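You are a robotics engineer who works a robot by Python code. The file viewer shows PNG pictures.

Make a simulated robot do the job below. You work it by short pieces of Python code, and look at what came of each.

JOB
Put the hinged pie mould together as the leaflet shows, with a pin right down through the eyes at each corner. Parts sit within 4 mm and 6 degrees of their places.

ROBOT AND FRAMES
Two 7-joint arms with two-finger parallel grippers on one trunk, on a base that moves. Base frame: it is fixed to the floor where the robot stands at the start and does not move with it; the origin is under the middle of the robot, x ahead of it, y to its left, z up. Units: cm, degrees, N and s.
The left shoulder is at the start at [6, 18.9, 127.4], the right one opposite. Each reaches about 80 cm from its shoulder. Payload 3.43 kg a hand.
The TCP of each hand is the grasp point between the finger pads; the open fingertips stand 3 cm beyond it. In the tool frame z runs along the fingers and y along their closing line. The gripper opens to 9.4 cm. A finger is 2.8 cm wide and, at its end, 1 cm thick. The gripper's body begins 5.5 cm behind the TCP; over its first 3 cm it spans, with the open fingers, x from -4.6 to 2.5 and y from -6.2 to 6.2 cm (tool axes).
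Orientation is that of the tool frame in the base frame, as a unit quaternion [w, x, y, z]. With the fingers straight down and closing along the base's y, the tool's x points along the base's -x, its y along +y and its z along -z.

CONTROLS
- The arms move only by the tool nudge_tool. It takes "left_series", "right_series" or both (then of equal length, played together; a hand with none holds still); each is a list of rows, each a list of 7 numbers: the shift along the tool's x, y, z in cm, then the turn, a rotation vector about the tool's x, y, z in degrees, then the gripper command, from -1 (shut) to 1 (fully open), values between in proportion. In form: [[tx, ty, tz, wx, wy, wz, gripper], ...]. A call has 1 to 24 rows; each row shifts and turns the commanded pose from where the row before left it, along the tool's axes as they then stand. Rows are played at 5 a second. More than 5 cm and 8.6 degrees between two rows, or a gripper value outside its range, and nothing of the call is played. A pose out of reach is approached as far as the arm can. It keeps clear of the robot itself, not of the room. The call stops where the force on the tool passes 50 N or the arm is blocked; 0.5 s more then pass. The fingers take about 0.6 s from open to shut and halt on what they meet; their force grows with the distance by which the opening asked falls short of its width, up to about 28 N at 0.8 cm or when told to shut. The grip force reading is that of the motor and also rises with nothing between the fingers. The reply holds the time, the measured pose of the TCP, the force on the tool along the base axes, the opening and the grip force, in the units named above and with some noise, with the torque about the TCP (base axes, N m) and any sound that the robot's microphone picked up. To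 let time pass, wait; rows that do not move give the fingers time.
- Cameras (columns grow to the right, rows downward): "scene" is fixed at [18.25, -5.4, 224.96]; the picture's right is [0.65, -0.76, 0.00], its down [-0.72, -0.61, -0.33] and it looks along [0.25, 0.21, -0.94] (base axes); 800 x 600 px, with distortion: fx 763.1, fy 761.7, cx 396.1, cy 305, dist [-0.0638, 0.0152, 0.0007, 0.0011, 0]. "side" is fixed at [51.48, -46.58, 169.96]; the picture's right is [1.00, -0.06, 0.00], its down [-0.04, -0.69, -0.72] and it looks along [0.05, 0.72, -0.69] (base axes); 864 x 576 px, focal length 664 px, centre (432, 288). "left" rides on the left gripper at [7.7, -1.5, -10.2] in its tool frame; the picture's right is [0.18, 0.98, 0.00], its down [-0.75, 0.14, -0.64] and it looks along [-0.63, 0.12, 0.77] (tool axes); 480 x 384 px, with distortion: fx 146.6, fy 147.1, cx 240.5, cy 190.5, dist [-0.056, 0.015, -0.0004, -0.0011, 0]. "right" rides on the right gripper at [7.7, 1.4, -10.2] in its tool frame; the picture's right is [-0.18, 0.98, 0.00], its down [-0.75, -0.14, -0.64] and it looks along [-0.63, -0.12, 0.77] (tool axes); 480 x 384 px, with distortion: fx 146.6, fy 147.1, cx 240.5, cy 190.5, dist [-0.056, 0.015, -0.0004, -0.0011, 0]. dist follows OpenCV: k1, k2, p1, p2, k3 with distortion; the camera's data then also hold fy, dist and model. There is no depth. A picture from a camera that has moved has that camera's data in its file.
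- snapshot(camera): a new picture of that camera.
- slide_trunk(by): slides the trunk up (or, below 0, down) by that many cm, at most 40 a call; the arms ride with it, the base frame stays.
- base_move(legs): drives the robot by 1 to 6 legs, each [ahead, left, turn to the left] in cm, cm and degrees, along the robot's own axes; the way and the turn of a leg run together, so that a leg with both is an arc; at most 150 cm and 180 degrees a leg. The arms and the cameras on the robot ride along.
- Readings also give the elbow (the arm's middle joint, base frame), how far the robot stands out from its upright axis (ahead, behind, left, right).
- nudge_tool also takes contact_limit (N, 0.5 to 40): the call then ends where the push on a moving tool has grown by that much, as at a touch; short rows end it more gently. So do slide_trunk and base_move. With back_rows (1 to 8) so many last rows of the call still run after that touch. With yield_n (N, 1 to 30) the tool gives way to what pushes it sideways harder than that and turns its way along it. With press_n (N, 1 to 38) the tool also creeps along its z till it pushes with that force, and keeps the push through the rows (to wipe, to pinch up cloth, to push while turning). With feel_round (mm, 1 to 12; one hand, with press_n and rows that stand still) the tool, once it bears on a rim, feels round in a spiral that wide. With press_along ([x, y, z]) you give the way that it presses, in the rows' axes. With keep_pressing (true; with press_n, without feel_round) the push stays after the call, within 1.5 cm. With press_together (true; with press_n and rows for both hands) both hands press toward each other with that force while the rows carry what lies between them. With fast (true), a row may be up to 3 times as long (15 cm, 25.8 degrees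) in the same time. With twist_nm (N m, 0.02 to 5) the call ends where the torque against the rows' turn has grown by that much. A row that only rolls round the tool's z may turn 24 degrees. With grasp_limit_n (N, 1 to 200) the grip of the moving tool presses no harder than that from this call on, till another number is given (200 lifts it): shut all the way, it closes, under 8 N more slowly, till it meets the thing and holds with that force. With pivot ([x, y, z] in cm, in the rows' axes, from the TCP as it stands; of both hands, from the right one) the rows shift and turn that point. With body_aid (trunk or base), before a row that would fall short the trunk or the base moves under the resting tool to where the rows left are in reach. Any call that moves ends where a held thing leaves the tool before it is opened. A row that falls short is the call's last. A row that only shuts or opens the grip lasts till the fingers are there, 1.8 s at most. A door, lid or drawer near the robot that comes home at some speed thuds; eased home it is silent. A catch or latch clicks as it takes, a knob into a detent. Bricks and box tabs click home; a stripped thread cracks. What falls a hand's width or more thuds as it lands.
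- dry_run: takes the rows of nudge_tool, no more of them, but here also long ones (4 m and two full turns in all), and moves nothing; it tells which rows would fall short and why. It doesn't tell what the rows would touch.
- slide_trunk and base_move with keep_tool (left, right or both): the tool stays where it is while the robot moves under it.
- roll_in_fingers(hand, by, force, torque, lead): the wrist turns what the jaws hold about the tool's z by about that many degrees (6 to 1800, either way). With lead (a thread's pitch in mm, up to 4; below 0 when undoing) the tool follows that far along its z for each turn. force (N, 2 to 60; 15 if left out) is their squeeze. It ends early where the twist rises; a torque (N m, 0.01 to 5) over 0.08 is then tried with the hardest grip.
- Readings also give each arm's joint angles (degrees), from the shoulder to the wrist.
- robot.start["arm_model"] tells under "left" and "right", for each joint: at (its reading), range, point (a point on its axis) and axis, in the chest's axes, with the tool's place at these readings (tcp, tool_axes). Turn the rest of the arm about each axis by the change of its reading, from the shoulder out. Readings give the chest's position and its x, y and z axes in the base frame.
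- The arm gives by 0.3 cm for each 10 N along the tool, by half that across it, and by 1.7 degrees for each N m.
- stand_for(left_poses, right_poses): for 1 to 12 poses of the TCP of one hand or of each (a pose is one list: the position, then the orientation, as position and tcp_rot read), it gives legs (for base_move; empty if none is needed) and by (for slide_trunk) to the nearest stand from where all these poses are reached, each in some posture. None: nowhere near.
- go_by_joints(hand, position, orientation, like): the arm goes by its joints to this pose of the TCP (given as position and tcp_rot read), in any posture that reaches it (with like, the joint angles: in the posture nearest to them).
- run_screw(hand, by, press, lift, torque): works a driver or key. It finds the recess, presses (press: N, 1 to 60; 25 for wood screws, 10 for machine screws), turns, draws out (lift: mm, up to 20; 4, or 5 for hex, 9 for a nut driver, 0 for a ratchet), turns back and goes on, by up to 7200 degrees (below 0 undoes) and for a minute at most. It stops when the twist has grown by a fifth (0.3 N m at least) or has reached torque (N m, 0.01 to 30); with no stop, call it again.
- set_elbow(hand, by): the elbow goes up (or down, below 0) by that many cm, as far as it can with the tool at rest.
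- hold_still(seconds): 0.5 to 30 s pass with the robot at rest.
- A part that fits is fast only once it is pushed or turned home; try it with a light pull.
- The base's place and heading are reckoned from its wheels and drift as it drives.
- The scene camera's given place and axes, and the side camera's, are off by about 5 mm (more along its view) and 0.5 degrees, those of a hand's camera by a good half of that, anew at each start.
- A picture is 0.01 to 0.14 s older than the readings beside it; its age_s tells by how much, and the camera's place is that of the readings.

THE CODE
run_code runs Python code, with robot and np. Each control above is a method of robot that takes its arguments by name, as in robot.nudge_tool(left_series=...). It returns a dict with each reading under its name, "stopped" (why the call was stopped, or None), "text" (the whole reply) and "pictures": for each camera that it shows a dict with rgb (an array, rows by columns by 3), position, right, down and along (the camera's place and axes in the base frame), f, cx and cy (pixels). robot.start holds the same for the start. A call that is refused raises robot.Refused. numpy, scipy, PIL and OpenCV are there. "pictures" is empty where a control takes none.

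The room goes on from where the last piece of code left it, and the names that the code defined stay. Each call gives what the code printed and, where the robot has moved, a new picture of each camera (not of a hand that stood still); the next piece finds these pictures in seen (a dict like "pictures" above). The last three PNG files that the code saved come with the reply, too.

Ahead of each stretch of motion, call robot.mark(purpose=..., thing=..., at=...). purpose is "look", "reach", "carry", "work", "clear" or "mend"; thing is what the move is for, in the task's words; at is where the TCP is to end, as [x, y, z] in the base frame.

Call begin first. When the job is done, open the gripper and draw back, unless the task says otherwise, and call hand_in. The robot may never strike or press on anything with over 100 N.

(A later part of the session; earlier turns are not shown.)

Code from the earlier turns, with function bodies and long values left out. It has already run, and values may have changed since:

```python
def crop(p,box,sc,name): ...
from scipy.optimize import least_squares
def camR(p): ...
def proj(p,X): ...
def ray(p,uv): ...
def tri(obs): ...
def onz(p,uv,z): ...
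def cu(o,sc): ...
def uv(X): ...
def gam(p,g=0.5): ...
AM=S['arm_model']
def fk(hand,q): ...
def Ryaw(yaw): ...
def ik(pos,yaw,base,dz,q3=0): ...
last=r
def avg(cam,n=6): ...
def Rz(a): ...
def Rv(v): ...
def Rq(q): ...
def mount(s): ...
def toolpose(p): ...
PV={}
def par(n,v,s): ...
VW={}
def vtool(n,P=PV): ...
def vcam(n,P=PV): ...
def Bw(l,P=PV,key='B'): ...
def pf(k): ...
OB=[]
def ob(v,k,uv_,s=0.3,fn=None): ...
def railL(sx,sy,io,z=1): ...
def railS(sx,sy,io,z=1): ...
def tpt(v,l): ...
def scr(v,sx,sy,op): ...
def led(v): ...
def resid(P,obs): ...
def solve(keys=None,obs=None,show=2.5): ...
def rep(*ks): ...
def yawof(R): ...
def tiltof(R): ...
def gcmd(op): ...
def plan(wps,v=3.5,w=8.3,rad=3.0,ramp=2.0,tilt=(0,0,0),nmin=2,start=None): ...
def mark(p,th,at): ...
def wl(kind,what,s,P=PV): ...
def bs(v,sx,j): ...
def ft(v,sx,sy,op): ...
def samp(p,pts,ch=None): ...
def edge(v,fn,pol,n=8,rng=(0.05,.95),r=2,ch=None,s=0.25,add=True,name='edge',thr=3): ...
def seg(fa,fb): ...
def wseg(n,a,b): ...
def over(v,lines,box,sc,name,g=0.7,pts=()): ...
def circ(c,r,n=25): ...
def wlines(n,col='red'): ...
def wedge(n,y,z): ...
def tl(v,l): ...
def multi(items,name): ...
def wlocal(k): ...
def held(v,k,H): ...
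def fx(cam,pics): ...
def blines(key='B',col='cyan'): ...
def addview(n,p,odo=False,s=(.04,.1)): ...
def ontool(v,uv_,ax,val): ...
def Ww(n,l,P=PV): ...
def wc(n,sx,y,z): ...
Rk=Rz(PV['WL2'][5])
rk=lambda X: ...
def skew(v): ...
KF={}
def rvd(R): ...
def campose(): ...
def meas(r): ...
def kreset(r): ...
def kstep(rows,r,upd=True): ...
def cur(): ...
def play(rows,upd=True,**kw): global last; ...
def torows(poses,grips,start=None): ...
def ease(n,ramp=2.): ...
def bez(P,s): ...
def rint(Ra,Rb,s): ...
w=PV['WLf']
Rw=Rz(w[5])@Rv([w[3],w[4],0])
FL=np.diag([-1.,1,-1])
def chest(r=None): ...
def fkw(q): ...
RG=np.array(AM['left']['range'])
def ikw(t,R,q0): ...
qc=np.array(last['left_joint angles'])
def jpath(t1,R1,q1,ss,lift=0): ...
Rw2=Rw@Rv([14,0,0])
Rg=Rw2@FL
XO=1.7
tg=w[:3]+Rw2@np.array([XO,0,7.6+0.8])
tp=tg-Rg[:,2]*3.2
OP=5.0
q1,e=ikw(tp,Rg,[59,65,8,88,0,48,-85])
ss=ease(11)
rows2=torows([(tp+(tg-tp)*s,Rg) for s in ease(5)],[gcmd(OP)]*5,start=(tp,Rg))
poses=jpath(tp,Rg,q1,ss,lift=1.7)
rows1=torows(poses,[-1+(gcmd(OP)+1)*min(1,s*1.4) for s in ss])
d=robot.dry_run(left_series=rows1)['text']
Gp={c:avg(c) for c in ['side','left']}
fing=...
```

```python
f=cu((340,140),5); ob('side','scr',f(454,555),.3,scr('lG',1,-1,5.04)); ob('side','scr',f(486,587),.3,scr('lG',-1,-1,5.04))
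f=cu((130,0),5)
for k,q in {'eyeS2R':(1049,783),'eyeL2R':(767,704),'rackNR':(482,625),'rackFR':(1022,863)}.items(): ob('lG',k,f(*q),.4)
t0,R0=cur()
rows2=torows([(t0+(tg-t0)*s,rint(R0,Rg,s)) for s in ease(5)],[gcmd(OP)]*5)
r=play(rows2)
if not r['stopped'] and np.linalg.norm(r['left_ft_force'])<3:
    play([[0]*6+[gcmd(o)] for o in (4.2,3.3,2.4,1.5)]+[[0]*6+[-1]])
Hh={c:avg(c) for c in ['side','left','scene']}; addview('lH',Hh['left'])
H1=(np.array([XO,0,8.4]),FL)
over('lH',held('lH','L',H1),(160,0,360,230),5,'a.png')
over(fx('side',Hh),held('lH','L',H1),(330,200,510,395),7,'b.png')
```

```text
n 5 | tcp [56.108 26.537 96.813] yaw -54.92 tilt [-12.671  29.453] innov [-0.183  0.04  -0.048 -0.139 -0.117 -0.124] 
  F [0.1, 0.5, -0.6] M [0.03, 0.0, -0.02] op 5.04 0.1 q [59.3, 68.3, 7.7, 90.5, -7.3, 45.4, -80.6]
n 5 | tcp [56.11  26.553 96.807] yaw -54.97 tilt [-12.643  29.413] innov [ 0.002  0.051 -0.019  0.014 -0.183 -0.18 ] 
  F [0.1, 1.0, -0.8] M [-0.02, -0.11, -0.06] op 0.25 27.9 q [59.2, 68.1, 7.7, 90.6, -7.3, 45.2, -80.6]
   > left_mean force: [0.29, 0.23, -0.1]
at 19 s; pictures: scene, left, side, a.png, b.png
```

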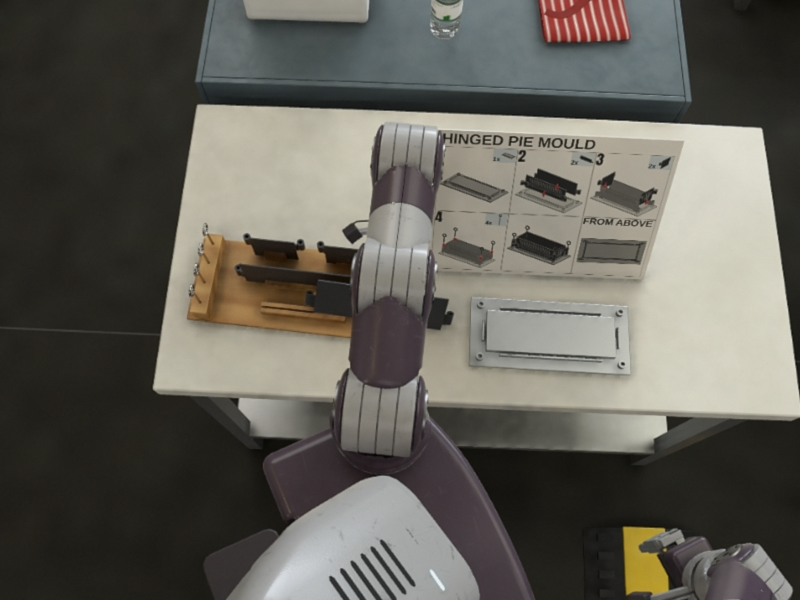

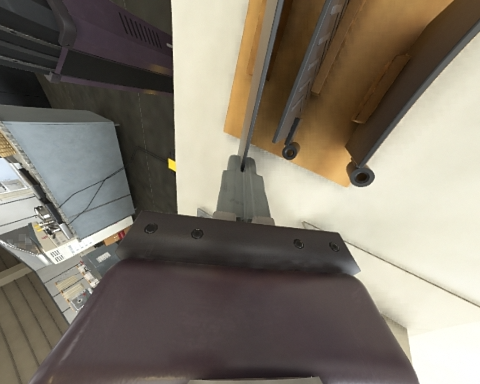

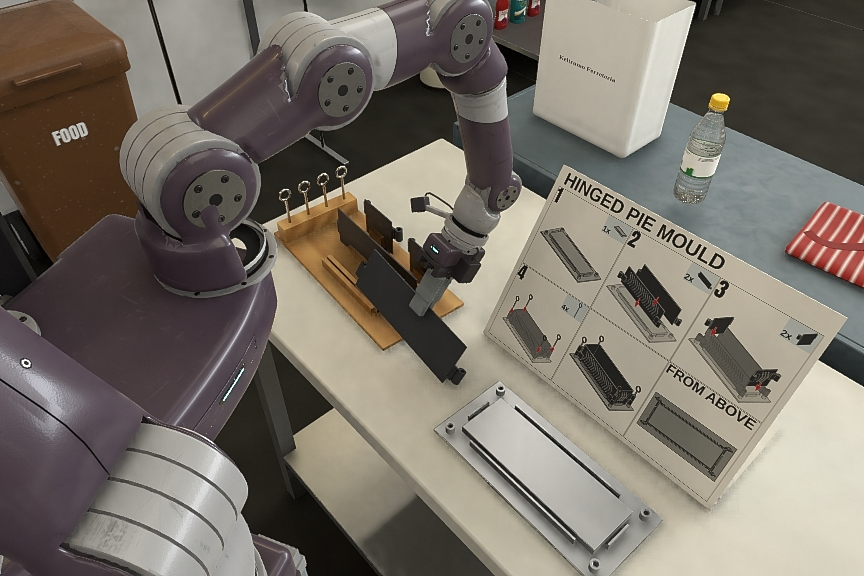

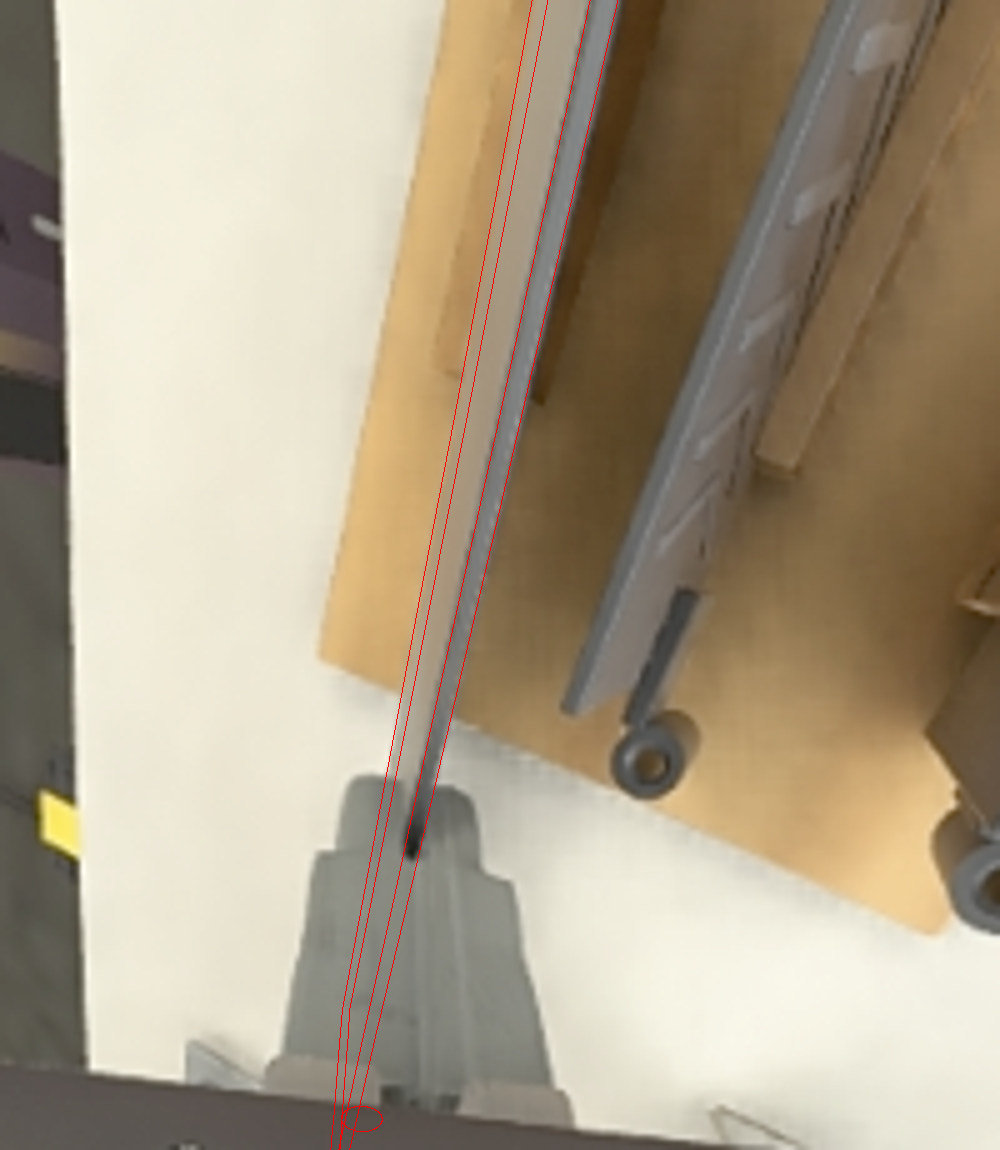

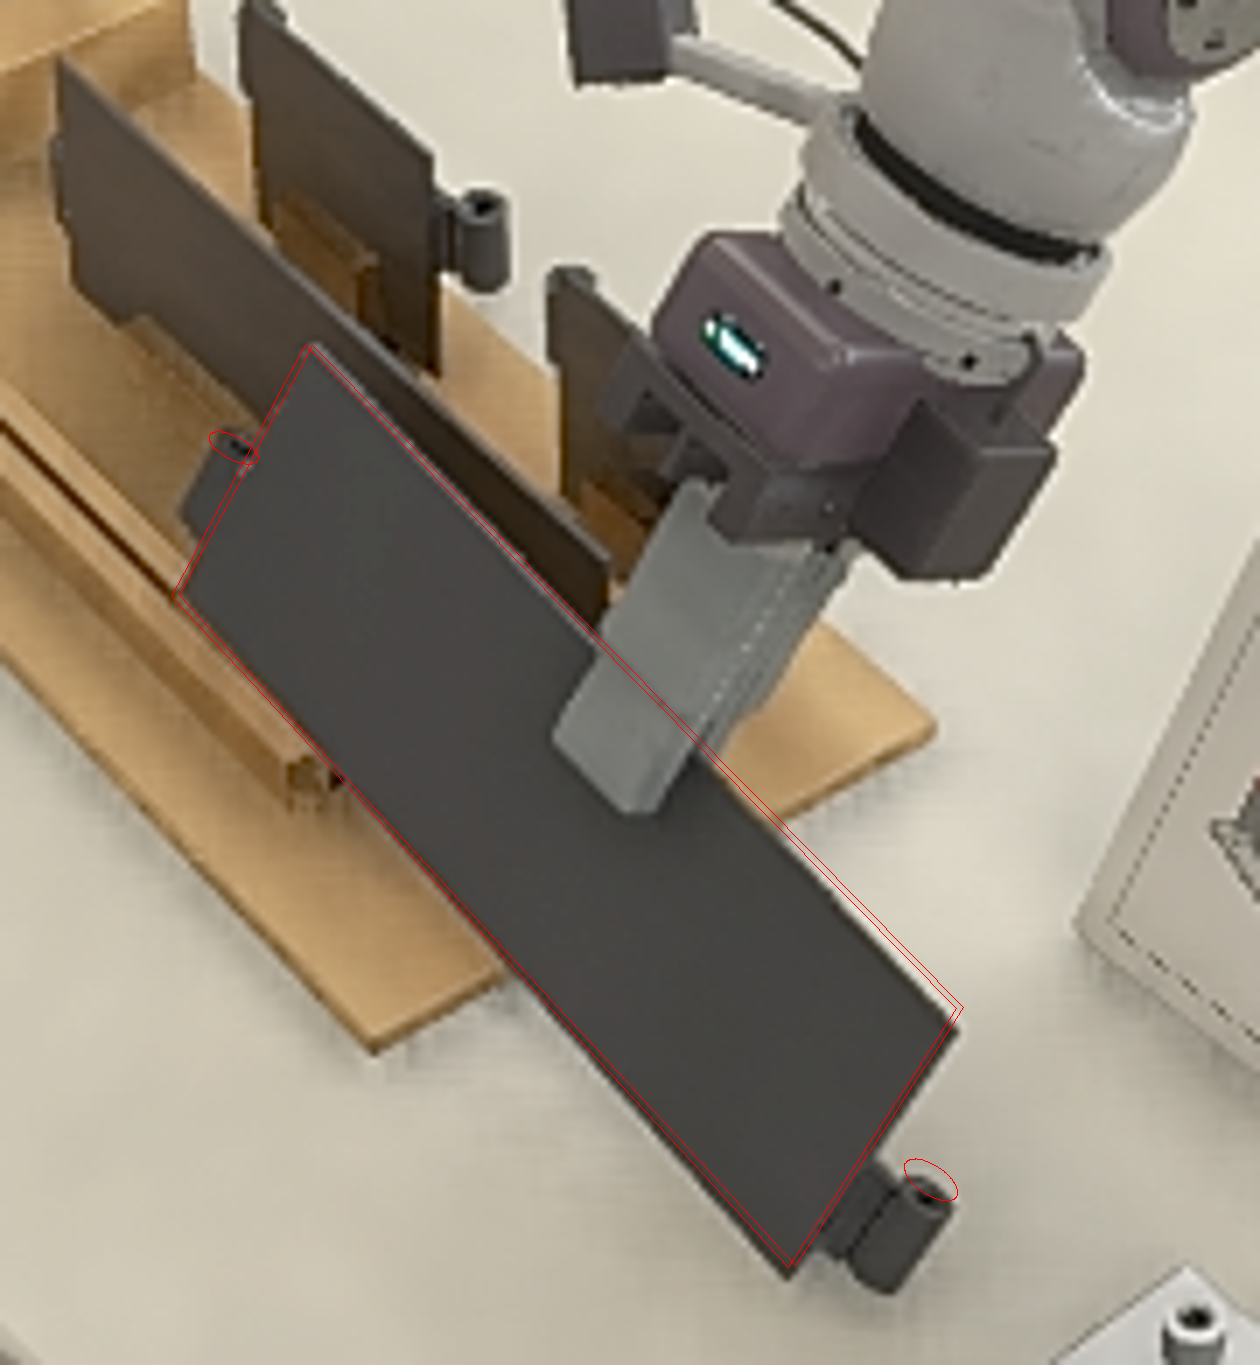

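```python
def look(tag,cams=('side','left','scene'),n=6):
    pics={c:avg(c,n) for c in cams}
    for c in cams: addview({'left':'l','right':'r'}.get(c,c)+tag,pics[c],s=(.04,.08) if c=='left' else (.04,.1))
    m=KF['m']; k=cur(); VW['l'+tag]['tp']=((m[0]+k[0])/2,rint(m[1],k[1],.5)); return pics
def Hw(h,v,l,P=PV):
    t,R=vtool(v,P); x=P[h]; return t+(x[:3]+np.asarray(l,float)@(Rv(x[3:])@FL).T)@R.T
def hlines(h,v,k): return [Hw(h,v,l) for l in wlocal(k)]
def hc(h,v,k,sx,y,z): return lambda P:Hw(h,v,[sx*P['dim'+k][0],y*P['wt'][0]/2,z*P['dimL'][1]],P)
def heye(h,v,k,sx): return lambda P:Hw(h,v,wl(k,'eye',sx,P),P)
def hedge(h,v,k,a,b): return seg(hc(h,v,k,*a),hc(h,v,k,*b))
addview('sideH',Hh['side']); par('HH',[XO,0,8.4,0,0,0],[1,.02,1,.3,3,.15])
f=cu((330,200),7)
for fn,q in [(hc('HH','lH','L',-1,0,1),f(311,343)),(hc('HH','lH','L',-1,-1,0),f(178,594)),(hc('HH','lH','L',1,1,1),f(960,1030)),(hc('HH','lH','L',1,-1,0),f(787,1281)),(heye('HH','lH','L',1),f(926,1196))]: ob('sideH','HH',q,.5,fn)
solve(['HH'],[o for o in OB if o[1]=='HH']); rep('HH')
Rt=Ryaw(-55.5); tt=PV['WL2'][:3]+Rk@np.array([15.9,-4.8,0]); tt[2]=100.4
q1,e=ikw(tt,Rt,[60,48,15,120,0,-5,-90]); print(q1,e)
ss=ease(13,3); poses=jpath(tt,Rt,q1,ss,lift=1.5); x=PV['HH']
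for t,R in poses: print([rk(t+R@(x[:3]+Rv(x[3:])@FL@np.array([s,0,0]))).round(1) for s in(-11.9,-6.7,11.9)])
rows=torows(poses,[-1]*len(ss)); print(robot.dry_run(left_series=rows)['text'])
```

```text
rms 0.7647835634226713
HH [ 1.636 -0.001  8.509 -0.177  1.171 -0.029] +- [0.046 0.02  0.047 0.287 0.203 0.138]
[ 63.885  46.145  17.502 124.973   0.021  -8.666 -94.222] 9.984649471306284e-05
[array([ 2.2, -5.7,  2.4]), array([ 7.4, -5.7,  1.8]), array([25.8, -5.4, -0.6])]
[array([ 2.3, -5.7,  2.4]), array([ 7.5, -5.7,  1.8]), array([25.9, -5.4, -0.4])]
[array([ 2.5, -5.7,  2.3]), array([ 7.7, -5.6,  1.8]), array([26.2, -5.3, -0. ])]
[array([ 2.7, -5.6,  2.3]), array([ 7.9, -5.5,  1.9]), array([26.4, -5.2,  0.5])]
[array([ 2.8, -5.6,  2.3]), array([ 8. , -5.5,  2. ]), array([26.6, -5.1,  0.9])]
[array([ 2.9, -5.5,  2.3]), array([ 8.1, -5.4,  2.1]), array([26.7, -5. ,  1.4])]
[array([ 3. , -5.4,  2.4]), array([ 8.2, -5.3,  2.3]), array([26.8, -4.9,  1.7])]
[array([ 3. , -5.3,  2.5]), array([ 8.2, -5.2,  2.4]), array([26.7, -4.8,  2. ])]
[array([ 2.9, -5.2,  2.6]), array([ 8.1, -5.1,  2.5]), array([26.7, -4.7,  2.2])]
[array([ 2.7, -5.1,  2.8]), array([ 7.9, -5. ,  2.7]), array([26.5, -4.7,  2.4])]
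[array([ 2.5, -5. ,  3. ]), array([ 7.7, -4.9,  2.9]), array([26.3, -4.7,  2.6])]
[array([ 2.4, -5. ,  3.2]), array([ 7.6, -4.9,  3.1]), array([26.2, -4.7,  2.7])]
[array([ 2.4, -5. ,  3.2]), array([ 7.6, -4.9,  3.1]), array([26.2, -4.7,  2.8])]
every row is in reach
at 19 s; pictures: scene, side
```

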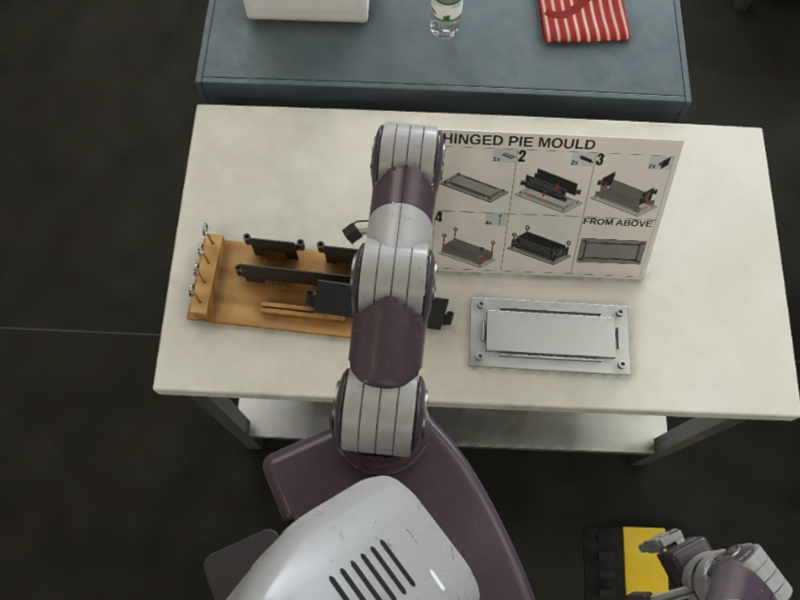

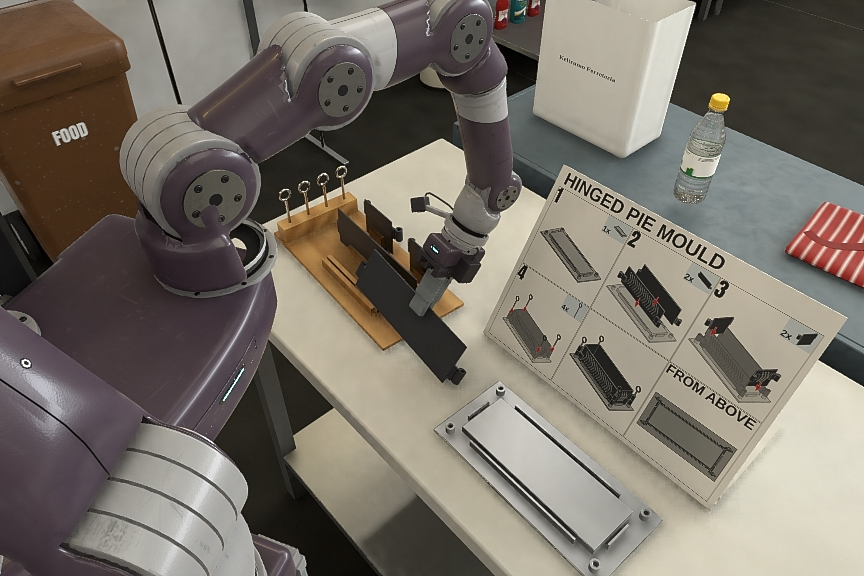

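```python
poses2=[(t+np.array([0,0,1.0*min(1,s/0.12)*min(1,(1-s)/0.6)])+(-Rg[:,2])*0.2*min(1,s/.05)*(1-s),R) for (t,R),s in zip(poses,ss)]
rows=torows(poses2,[-1]*len(ss)); d=robot.dry_run(left_series=rows)['text']; assert 'every row' in d,d
mark('mend','first long wall',tt); play(rows)
I=look('I')
over('lI',hlines('HH','lI','L'),(160,0,360,230),4,'a.png')
over('sideI',hlines('HH','lI','L'),(330,190,490,380),7,'b.png')
```

```text
n 13 | tcp [ 52.806  24.888 100.427] yaw -55.46 tilt [-0.029  0.09 ] innov [-0.003  0.086  0.064 -0.095  0.313  0.147] 
  F [0.1, 0.0, -2.1] M [-0.01, -0.03, 0.01] op 0.25 28.1 q [64.1, 46.2, 17.8, 124.6, 0.5, -8.4, -94.7]
at 22 s; pictures: scene, left, side, a.png, b.png
```

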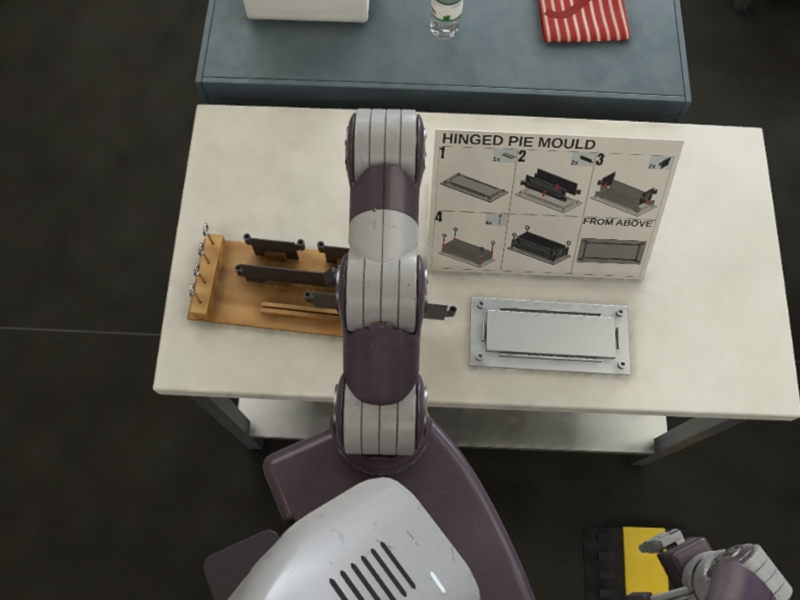

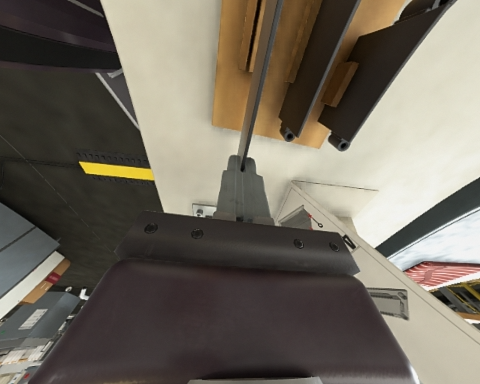

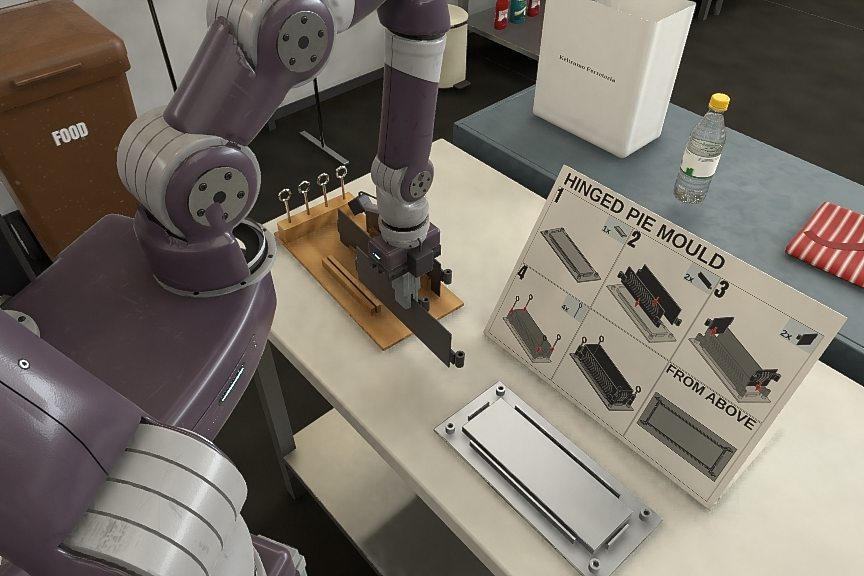

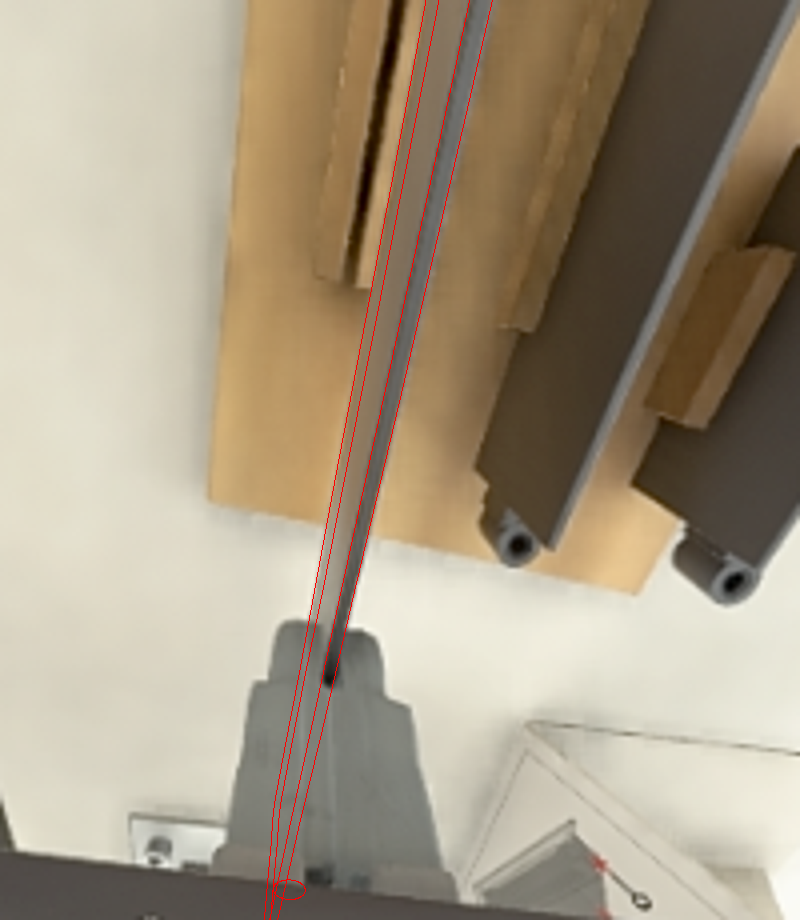

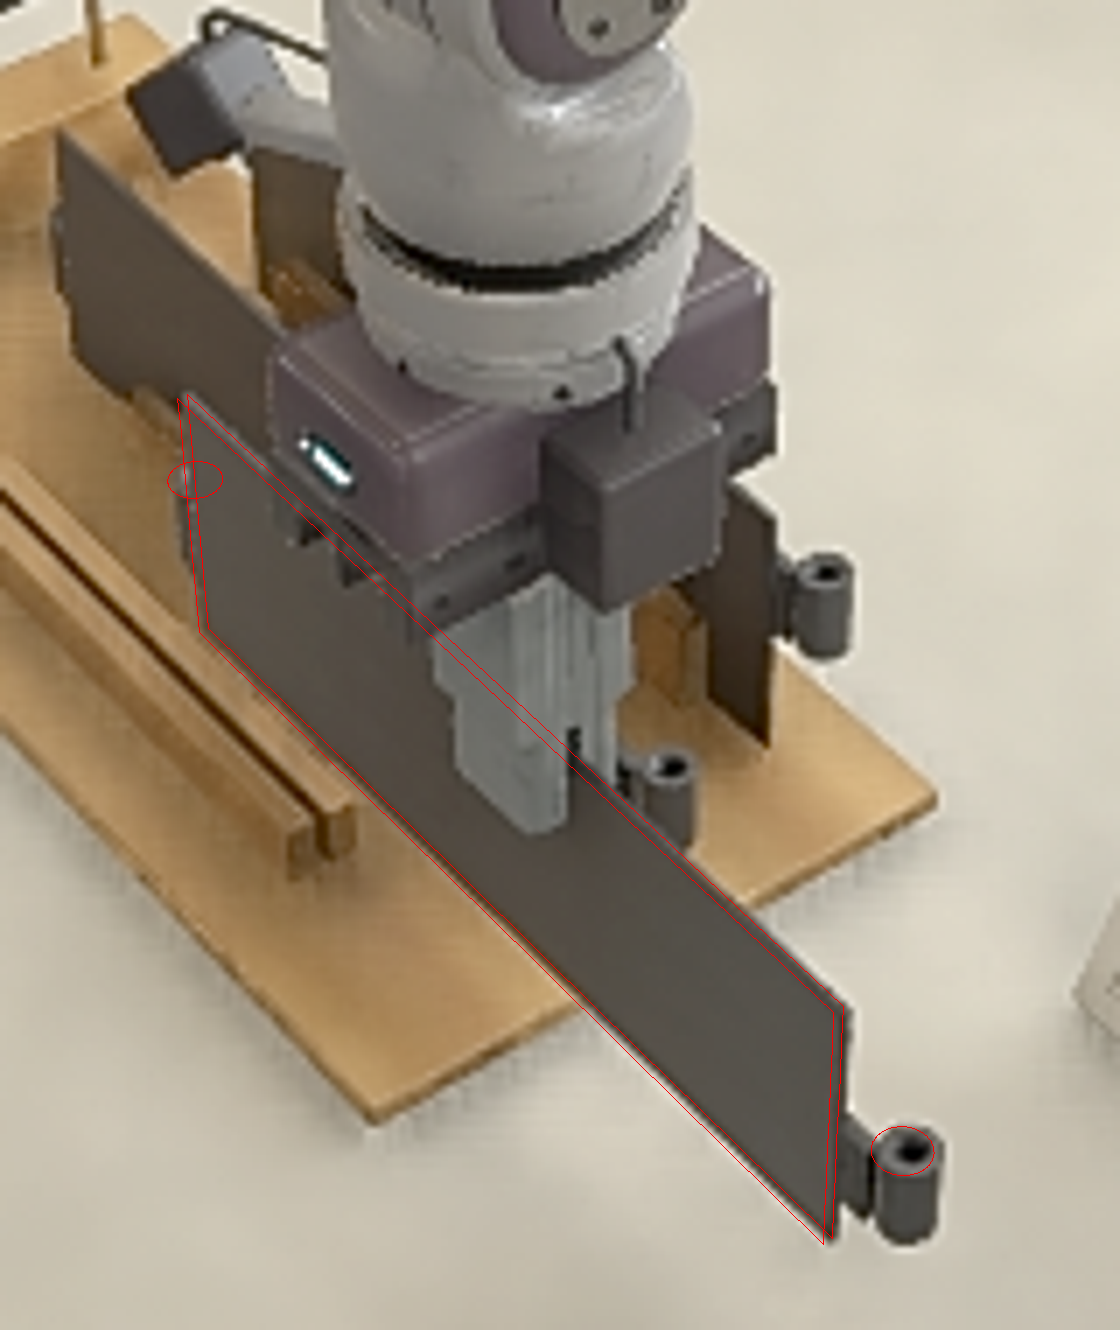

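```python
def tool_for(h,pos,yaw):
    x=PV[h]; Rh=Rv(x[3:])@FL; R=Rz(yaw)@Rh.T; return np.asarray(pos)-R@x[:3],R
def slot(which,dz=0):
    yl=(PV['plat'][1]+PV['rl'][1])/2; xs=(PV['plat'][0]+PV['rs'][1])/2
    l,a={'F':([0,yl,dz],0),'N':([0,-yl,dz],180),'R':([xs,0,dz],-90),'L':([-xs,0,dz],90)}[which]
    return Bw(l),PV['B'][3]+a
d,Rd=tool_for('HH',*slot('F',1.17+0.55)); t,R=cur(); yd=yawof(Rd); print(d,yd,tiltof(Rd))
rows,Q=plan([[d[0],d[1],100.6,yd,-1],[*d,yd,-1]],v=2.4,rad=[(6,1.6)],ramp=3,tilt=tiltof(Rd))
dd=robot.dry_run(left_series=rows)['text']; print(len(rows),dd); assert 'every row' in dd
mark('carry','first long wall',d-[0,0,1.7]); play(rows)
J=look('J',('side','left','scene','right'))
over('lJ',hlines('HH','lJ','L')+blines(),(130,0,330,225),6,'a.png',g=1); over('sideJ',hlines('HH','lJ','L')+blines(),(425,320,680,576),5.5,'b.png')
over('sceneJ',hlines('HH','lJ','L')+blines(),(455,260,655,390),7,'c.png')
```

```text
[74.343  1.265 98.867] -53.11905428209273 [-1.043 -0.561 -0.002]
17 every row is in reach
n 17 | tcp [74.366  1.249 98.886] yaw -53.00 tilt [-1.117 -0.46 ] innov [ 0.028 -0.027  0.026 -0.145  0.21   0.229] 
  F [0.7, 0.0, -1.8] M [-0.04, -0.02, 0.02] op 0.25 28.1 q [16.4, 50.4, 28.9, 77.1, 2.7, 22.9, -46.5]
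at 26 s; pictures: scene, left, side, a.png, b.png, c.png
```

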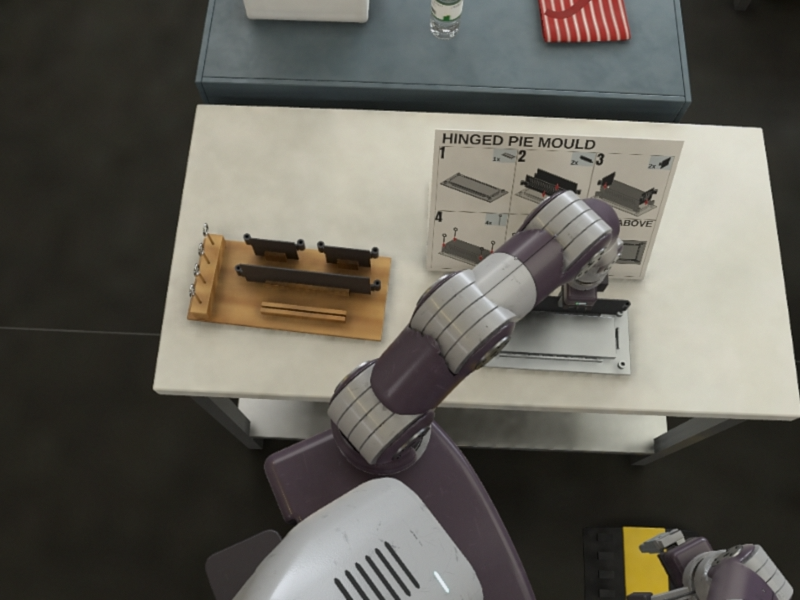

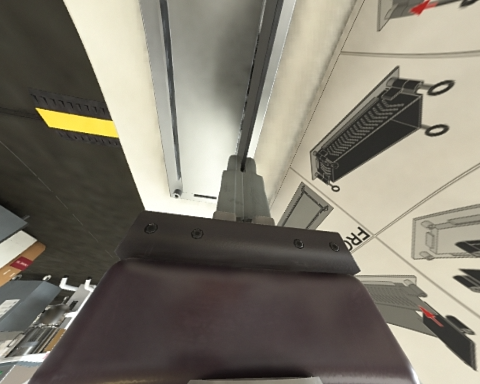

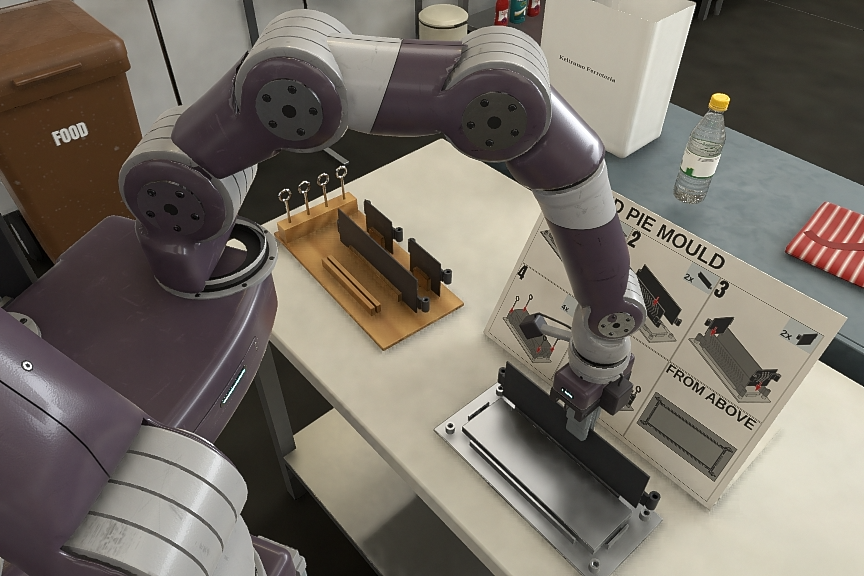

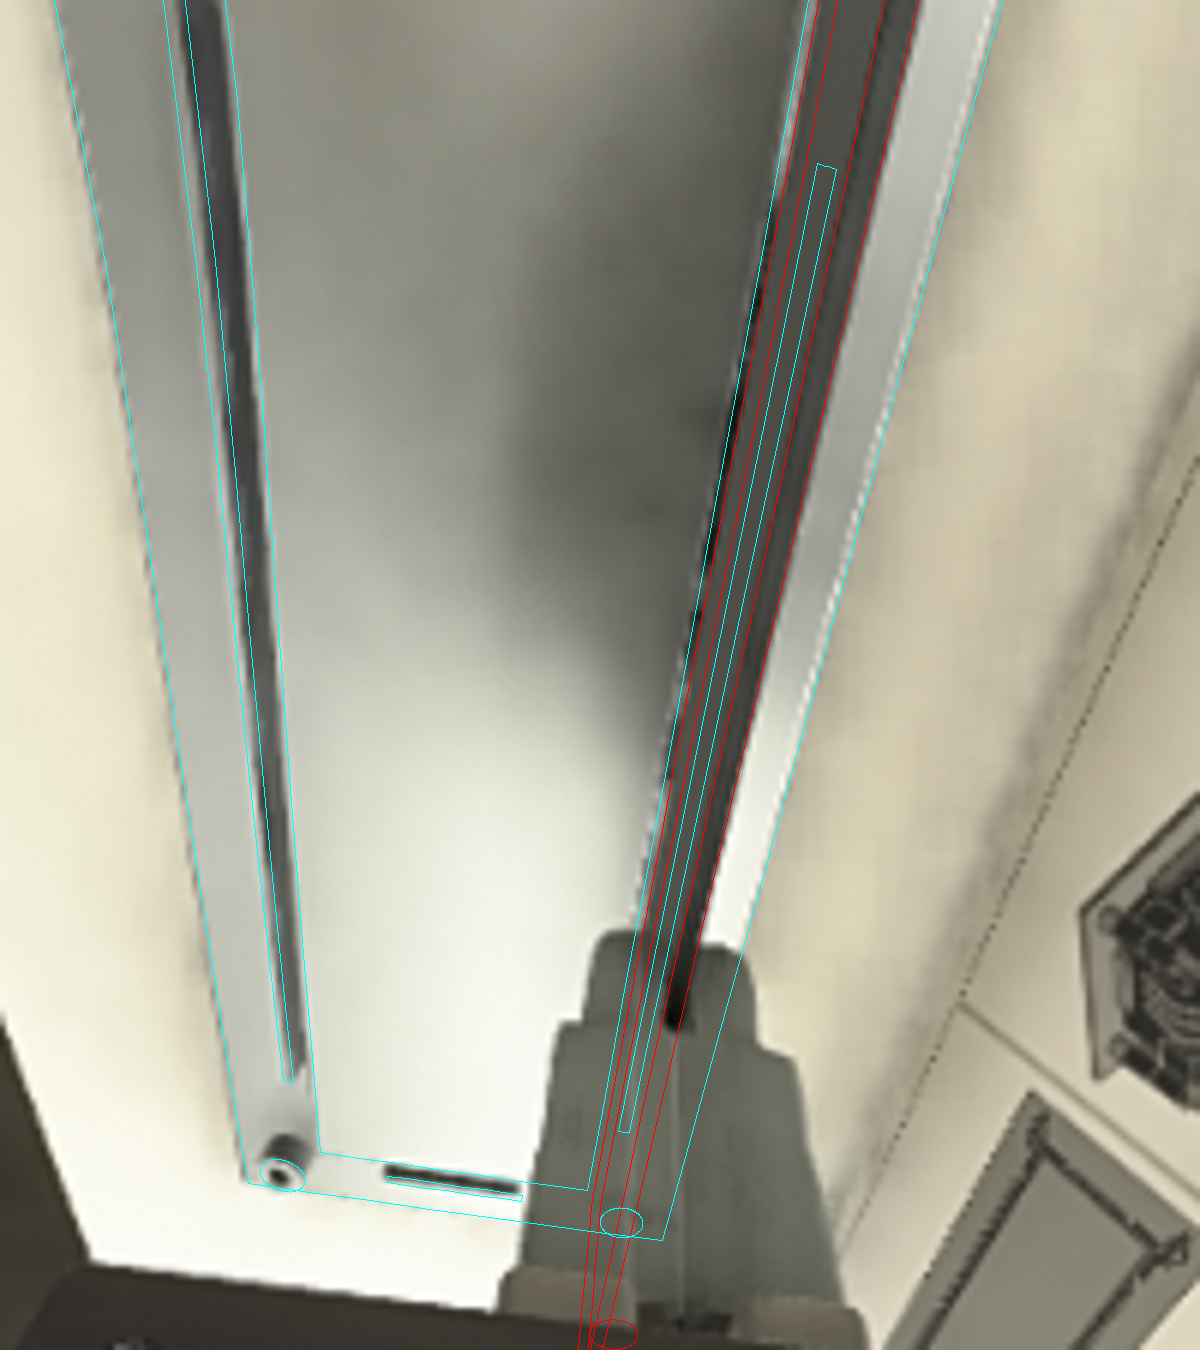

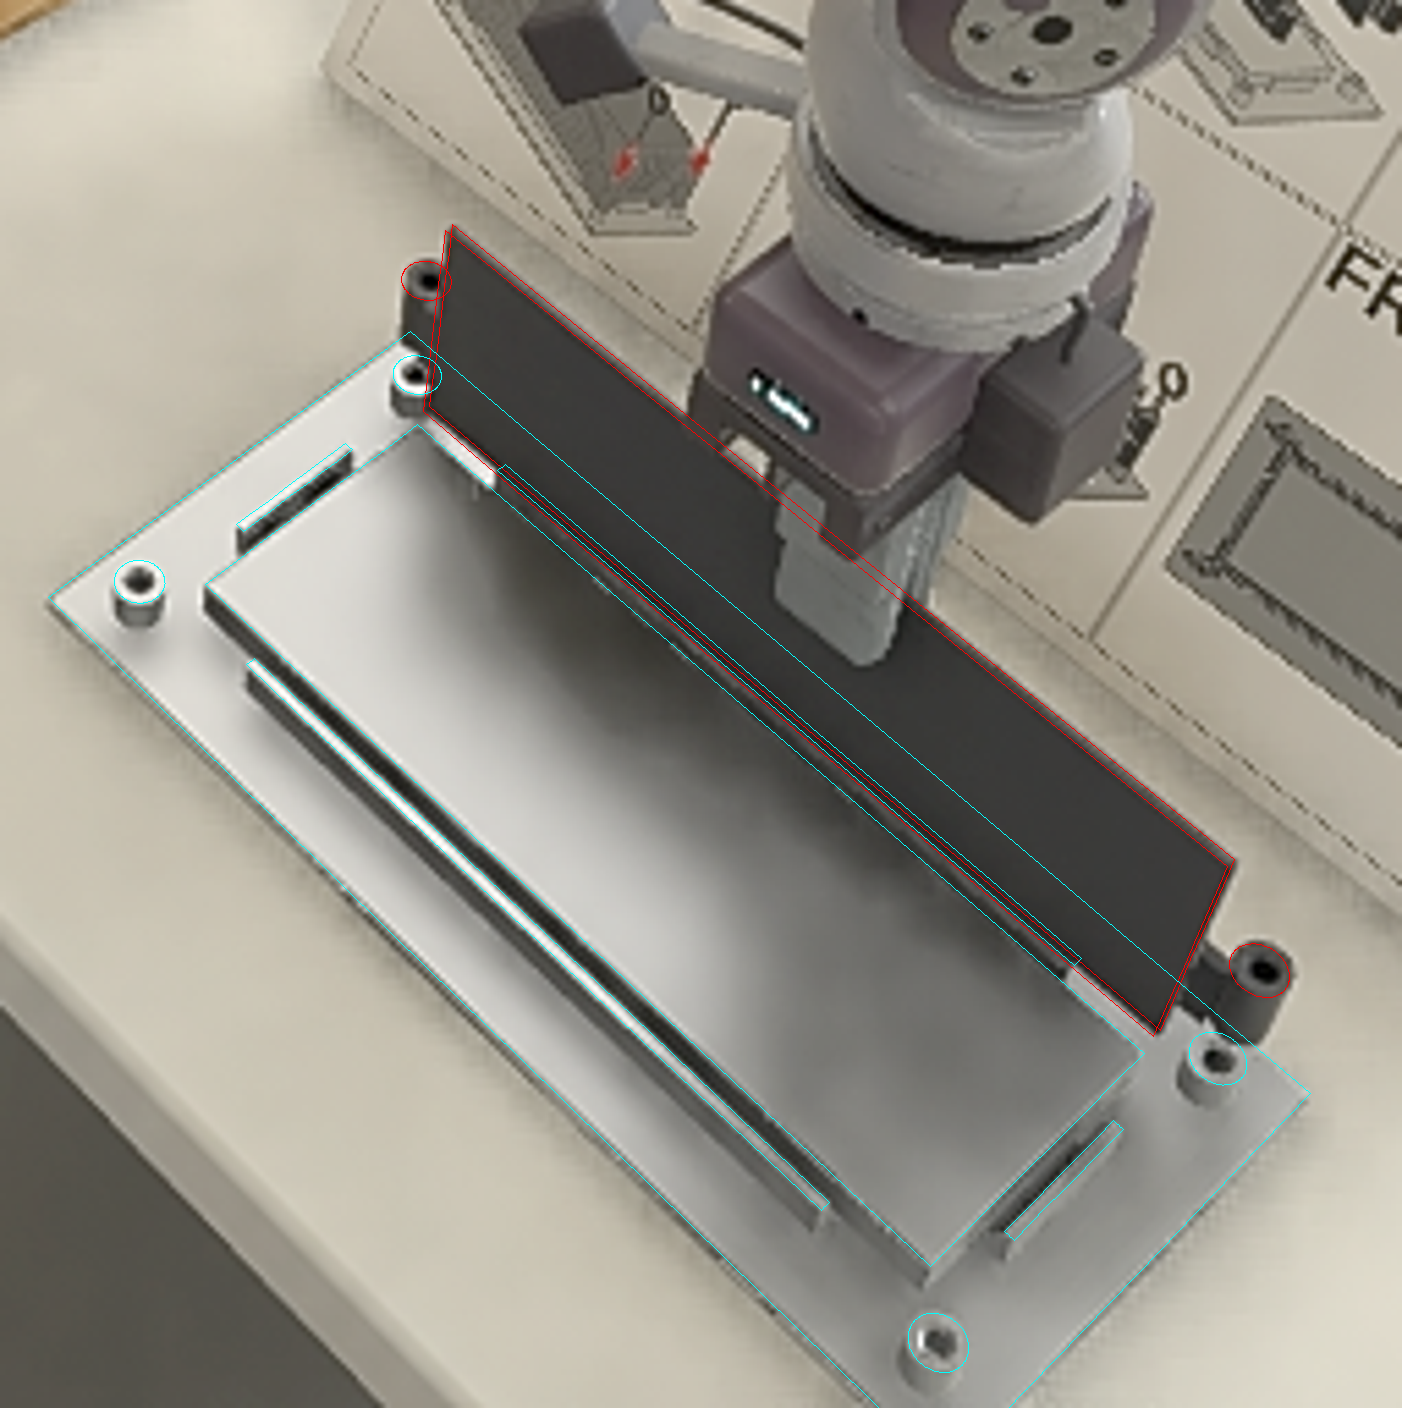

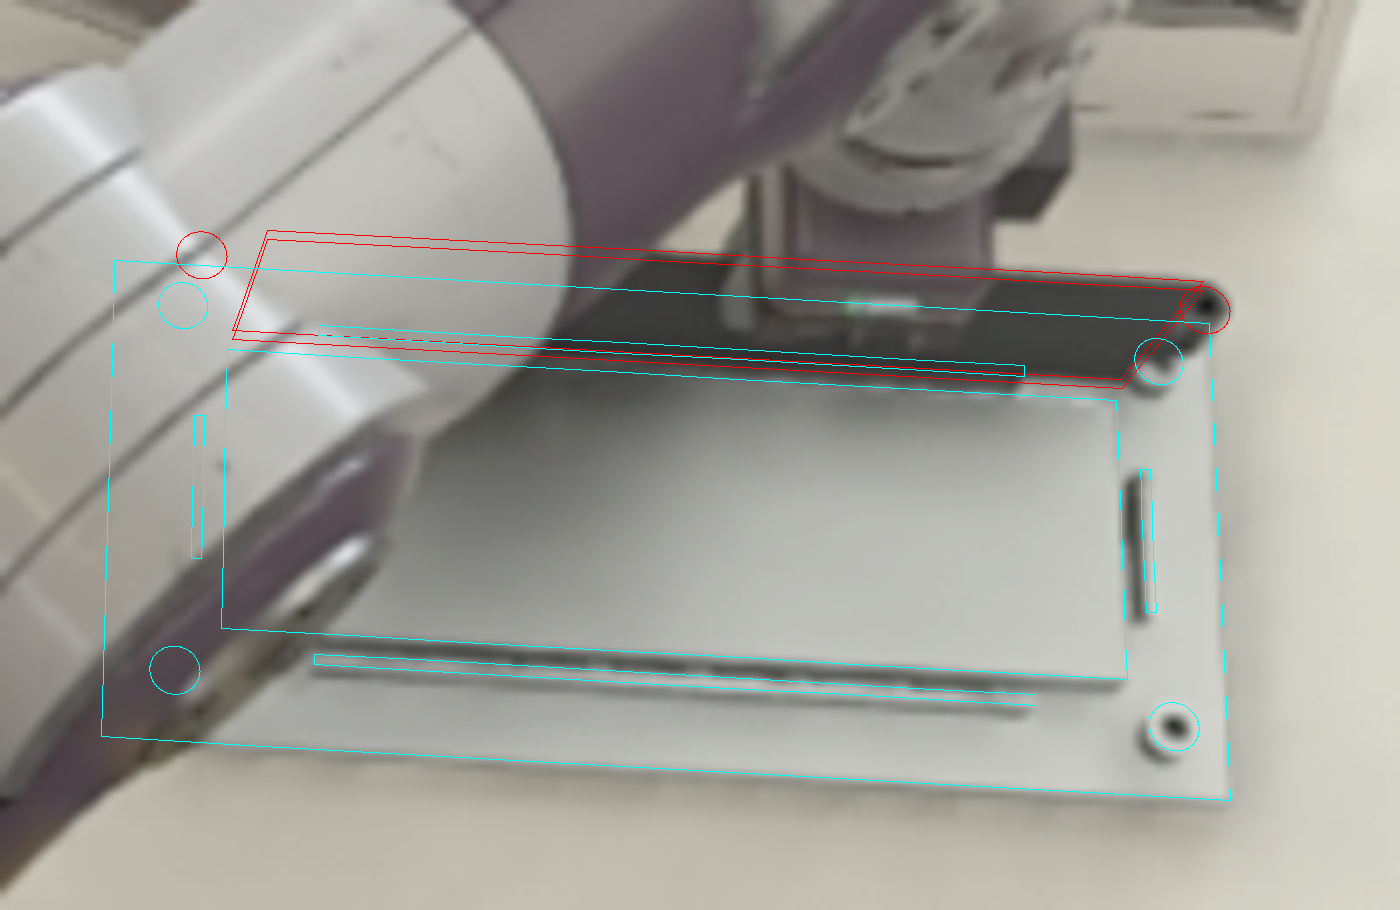

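```python
def bseg(a,b,key='B'): return seg(lambda P:Bw(a(P),P,key),lambda P:Bw(b(P),P,key))
def platE(sy,key='B'): return bseg(lambda P:P['plat']*[-1,sy,1],lambda P:P['plat']*[1,sy,1],key)
def railE(sy,io,z=1,key='B'): return bseg(lambda P:[-P['rl'][0],sy*P['rl'][1+io],P['rl'][3]*z],lambda P:[P['rl'][0],sy*P['rl'][1+io],P['rl'][3]*z],key)
def outE(sy,key='B'): return bseg(lambda P:[-P['outer'][0],sy*P['outer'][1],0],lambda P:[P['outer'][0],sy*P['outer'][1],0],key)
par('HJ',[PV['HH'][0],0,PV['HH'][2],0,PV['HH'][4],0],[.3,.02,.3,.3,1,.15])
print(edge('lJ',railE(-1,0),1,rng=(.1,.9))); print(edge('lJ',railE(-1,0,0),-1,rng=(.1,.9)))
print(edge('lJ',outE(-1),-1,rng=(.25,.7),ch=[-1,0,1],n=5,s=.4)); print(edge('lJ',outE(1),1,rng=(.15,.55),ch=[-1,0,1],n=5,s=.4))
print(edge('lJ',platE(1),1,rng=(.18,.38),n=5,r=1)); print(edge('lJ',platE(1),-1,rng=(.03,.09),n=3,r=1))
print(edge('lJ',hedge('HJ','lJ','L',(-1,1,1),(1,1,1)),-1,rng=(.15,.45)))
print(edge('lJ',hedge('HJ','lJ','L',(-1,-1,0),(1,-1,0)),1,rng=(.04,.1),n=3,r=1)); print(edge('lJ',hedge('HJ','lJ','L',(-1,-1,0),(1,-1,0)),1,rng=(.55,.66),n=3,r=1))
print(edge('sideJ',hedge('HJ','lJ','L',(-1,1,1),(1,1,1)),-1,rng=(.03,.33),n=4)); print(edge('sideJ',hedge('HJ','lJ','L',(-1,1,1),(1,1,1)),-1,rng=(.7,.97),n=4))
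print(edge('sideJ',hedge('HJ','lJ','L',(1,1,0),(1,1,1)),1,rng=(.6,.9),n=3))
print(edge('sceneJ',hedge('HJ','lJ','L',(-1,1,1),(1,1,1)),-1,rng=(.8,.95),n=3))
f=cu((425,320),5.5); ob('sideJ','e',f(1266,970),.25,heye('HJ','lJ','L',1)); ob('sideJ','e',f(428,281),.25,heye('HJ','lJ','L',-1)); ob('sideJ','e',f(1157,1036),.4,hc('HJ','lJ','L',1,-1,0)); ob('sideJ','e',f(452,225),.4,hc('HJ','lJ','L',-1,1,1)); ob('sideJ','led',f(757,384),.4,led('lJ'))
f=cu((455,260),7); ob('sceneJ','e',f(1207,306),.3,heye('HJ','lJ','L',1)); ob('sceneJ','led',f(857,304),.5,led('lJ'))
f=cu((130,0),6); ob('lJ','sockNR',f(279,1176),.3)
solve(); rep('HJ','B','wt','plat','rl','eoff','sock')
def bl_(X,key='B'): b=PV[key]; return (np.asarray(X)-b[:3])@Rz(b[3])
def hrep(h,v,k,key='B'):
    for sx in(-1,1): print('bottom',bl_(hc(h,v,k,sx,0,0)(PV),key),'top',bl_(hc(h,v,k,sx,0,1)(PV),key),'eye',bl_(heye(h,v,k,sx)(PV),key))
hrep('HJ','lJ','L'); print(PV['v_lJ'])
```

```text
[1.45 1.55 1.25 1.1  1.3  1.15 1.2  0.95]
[-0.25 -0.   -0.1  -0.35 -0.1  -0.   -0.05  0.05]
[1.   0.9  1.05 0.85 0.8 ]
[ 0.05  0.1  -0.05 -0.05  0.05]
[0.25 0.45 0.4  0.4  0.35]
[0.5 0.3]
[-0.   -0.05  0.1  -0.    0.05  0.1  -0.    0.15]
[0.15 0.2 ]
[-0.1   0.   -0.95]
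[-0.   -0.1  -0.05  0.15]
[-0.1  -0.15 -0.15 -0.2 ]
[0.75 0.85 0.9 ]
[ 0.05  0.15 -0.  ]
rms 0.7128216419270595
   lC edge [-0.661  0.   ]
   lC edge [1.228 0.   ]
   lC edge [-1.328  0.   ]
   lF edge [0.721 0.   ]
   lJ edge [-0.66  0.  ]
   lJ edge [-0.807  0.   ]
HJ [ 1.567  0.001  8.54  -0.044  1.307 -0.083] +- [0.047 0.015 0.083 0.119 0.175 0.085]
B [ 70.096  -0.151  88.472 -53.144] +- [0.04  0.041 0.074 0.064]
wt [0.251] +- [0.011]
plat [11.94   3.885  1.279] +- [0.019 0.012 0.039]
rl [9.482 4.442 4.721 1.339] +- [0.017 0.016 0.025 0.028]
eoff [0.877] +- [0.02]
sock [13.145  5.093  1.238] +- [0.015 0.01  0.032]
bottom [-11.836   4.133   1.843] top [-11.82    4.173   9.401] eye [-13.065   5.022   5.435]
bottom [11.992  4.271  1.793] top [12.007  4.312  9.351] eye [13.225  5.175  5.38 ]
[ 0.015 -0.014 -0.029 -0.006 -0.027  0.058]
at 26 s; pictures: none, as the robot has not moved
```

```python
def lower(h,v,pos,yaw,over_=0.12,first=0.3,step=0.35,lim=5):
    d,Rd=tool_for(h,pos,yaw); t,R=vtool(v); dz=t[2]-d[2]
    poses=[(np.array([*(t+d)[:2]/2,t[2]-first/2]),rint(R,Rd,.5)),(np.array([d[0],d[1],t[2]-first]),Rd)]
    n=int(np.ceil((dz-first-0.3)/step))
    for z in list(np.linspace(t[2]-first,d[2]+0.3,n+1)[1:])+[d[2]+0.1,d[2]-over_]: poses.append((np.array([d[0],d[1],z]),Rd))
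    print('shift',d-t,'turn',rvd(Rd@R.T))
    return play(torows(poses,[-1]*len(poses),start=(t,R)),upd=True,contact_limit=lim)
r=lower('HJ','lJ',*slot('F'))
K=look('K')
over('lK',hlines('HJ','lK','L')+blines(),(130,0,330,225),5,'a.png',g=1); over('sideK',hlines('HJ','lK','L')+blines(),(425,320,680,576),5.5,'b.png')
hrep('HJ','lK','L')
```

```text
shift [-0.131  0.021 -1.815] turn [ 0.088 -0.317 -0.334]
n 8 | tcp [74.225  1.228 97.268] yaw -53.22 tilt [-1.083 -0.616] innov None 
  F [-1.3, -0.7, -1.0] M [-0.09, -0.02, 0.06] op 0.25 28.4 q [16.4, 52.8, 29.4, 75.7, 2.8, 21.2, -47.0]
   > stopped in row 8 (left hand): the force on the tool changed by as much as was asked; the commanded pose now lies on the row's line, as far along as the tool got
bottom [-11.923   4.11    0.238] top [-11.913   4.125   7.797] eye [-13.149   4.994   3.833]
bottom [11.905  4.111  0.209] top [11.915  4.125  7.767] eye [13.141  4.995  3.8  ]
at 29 s; pictures: scene, left, side, a.png, b.png
```

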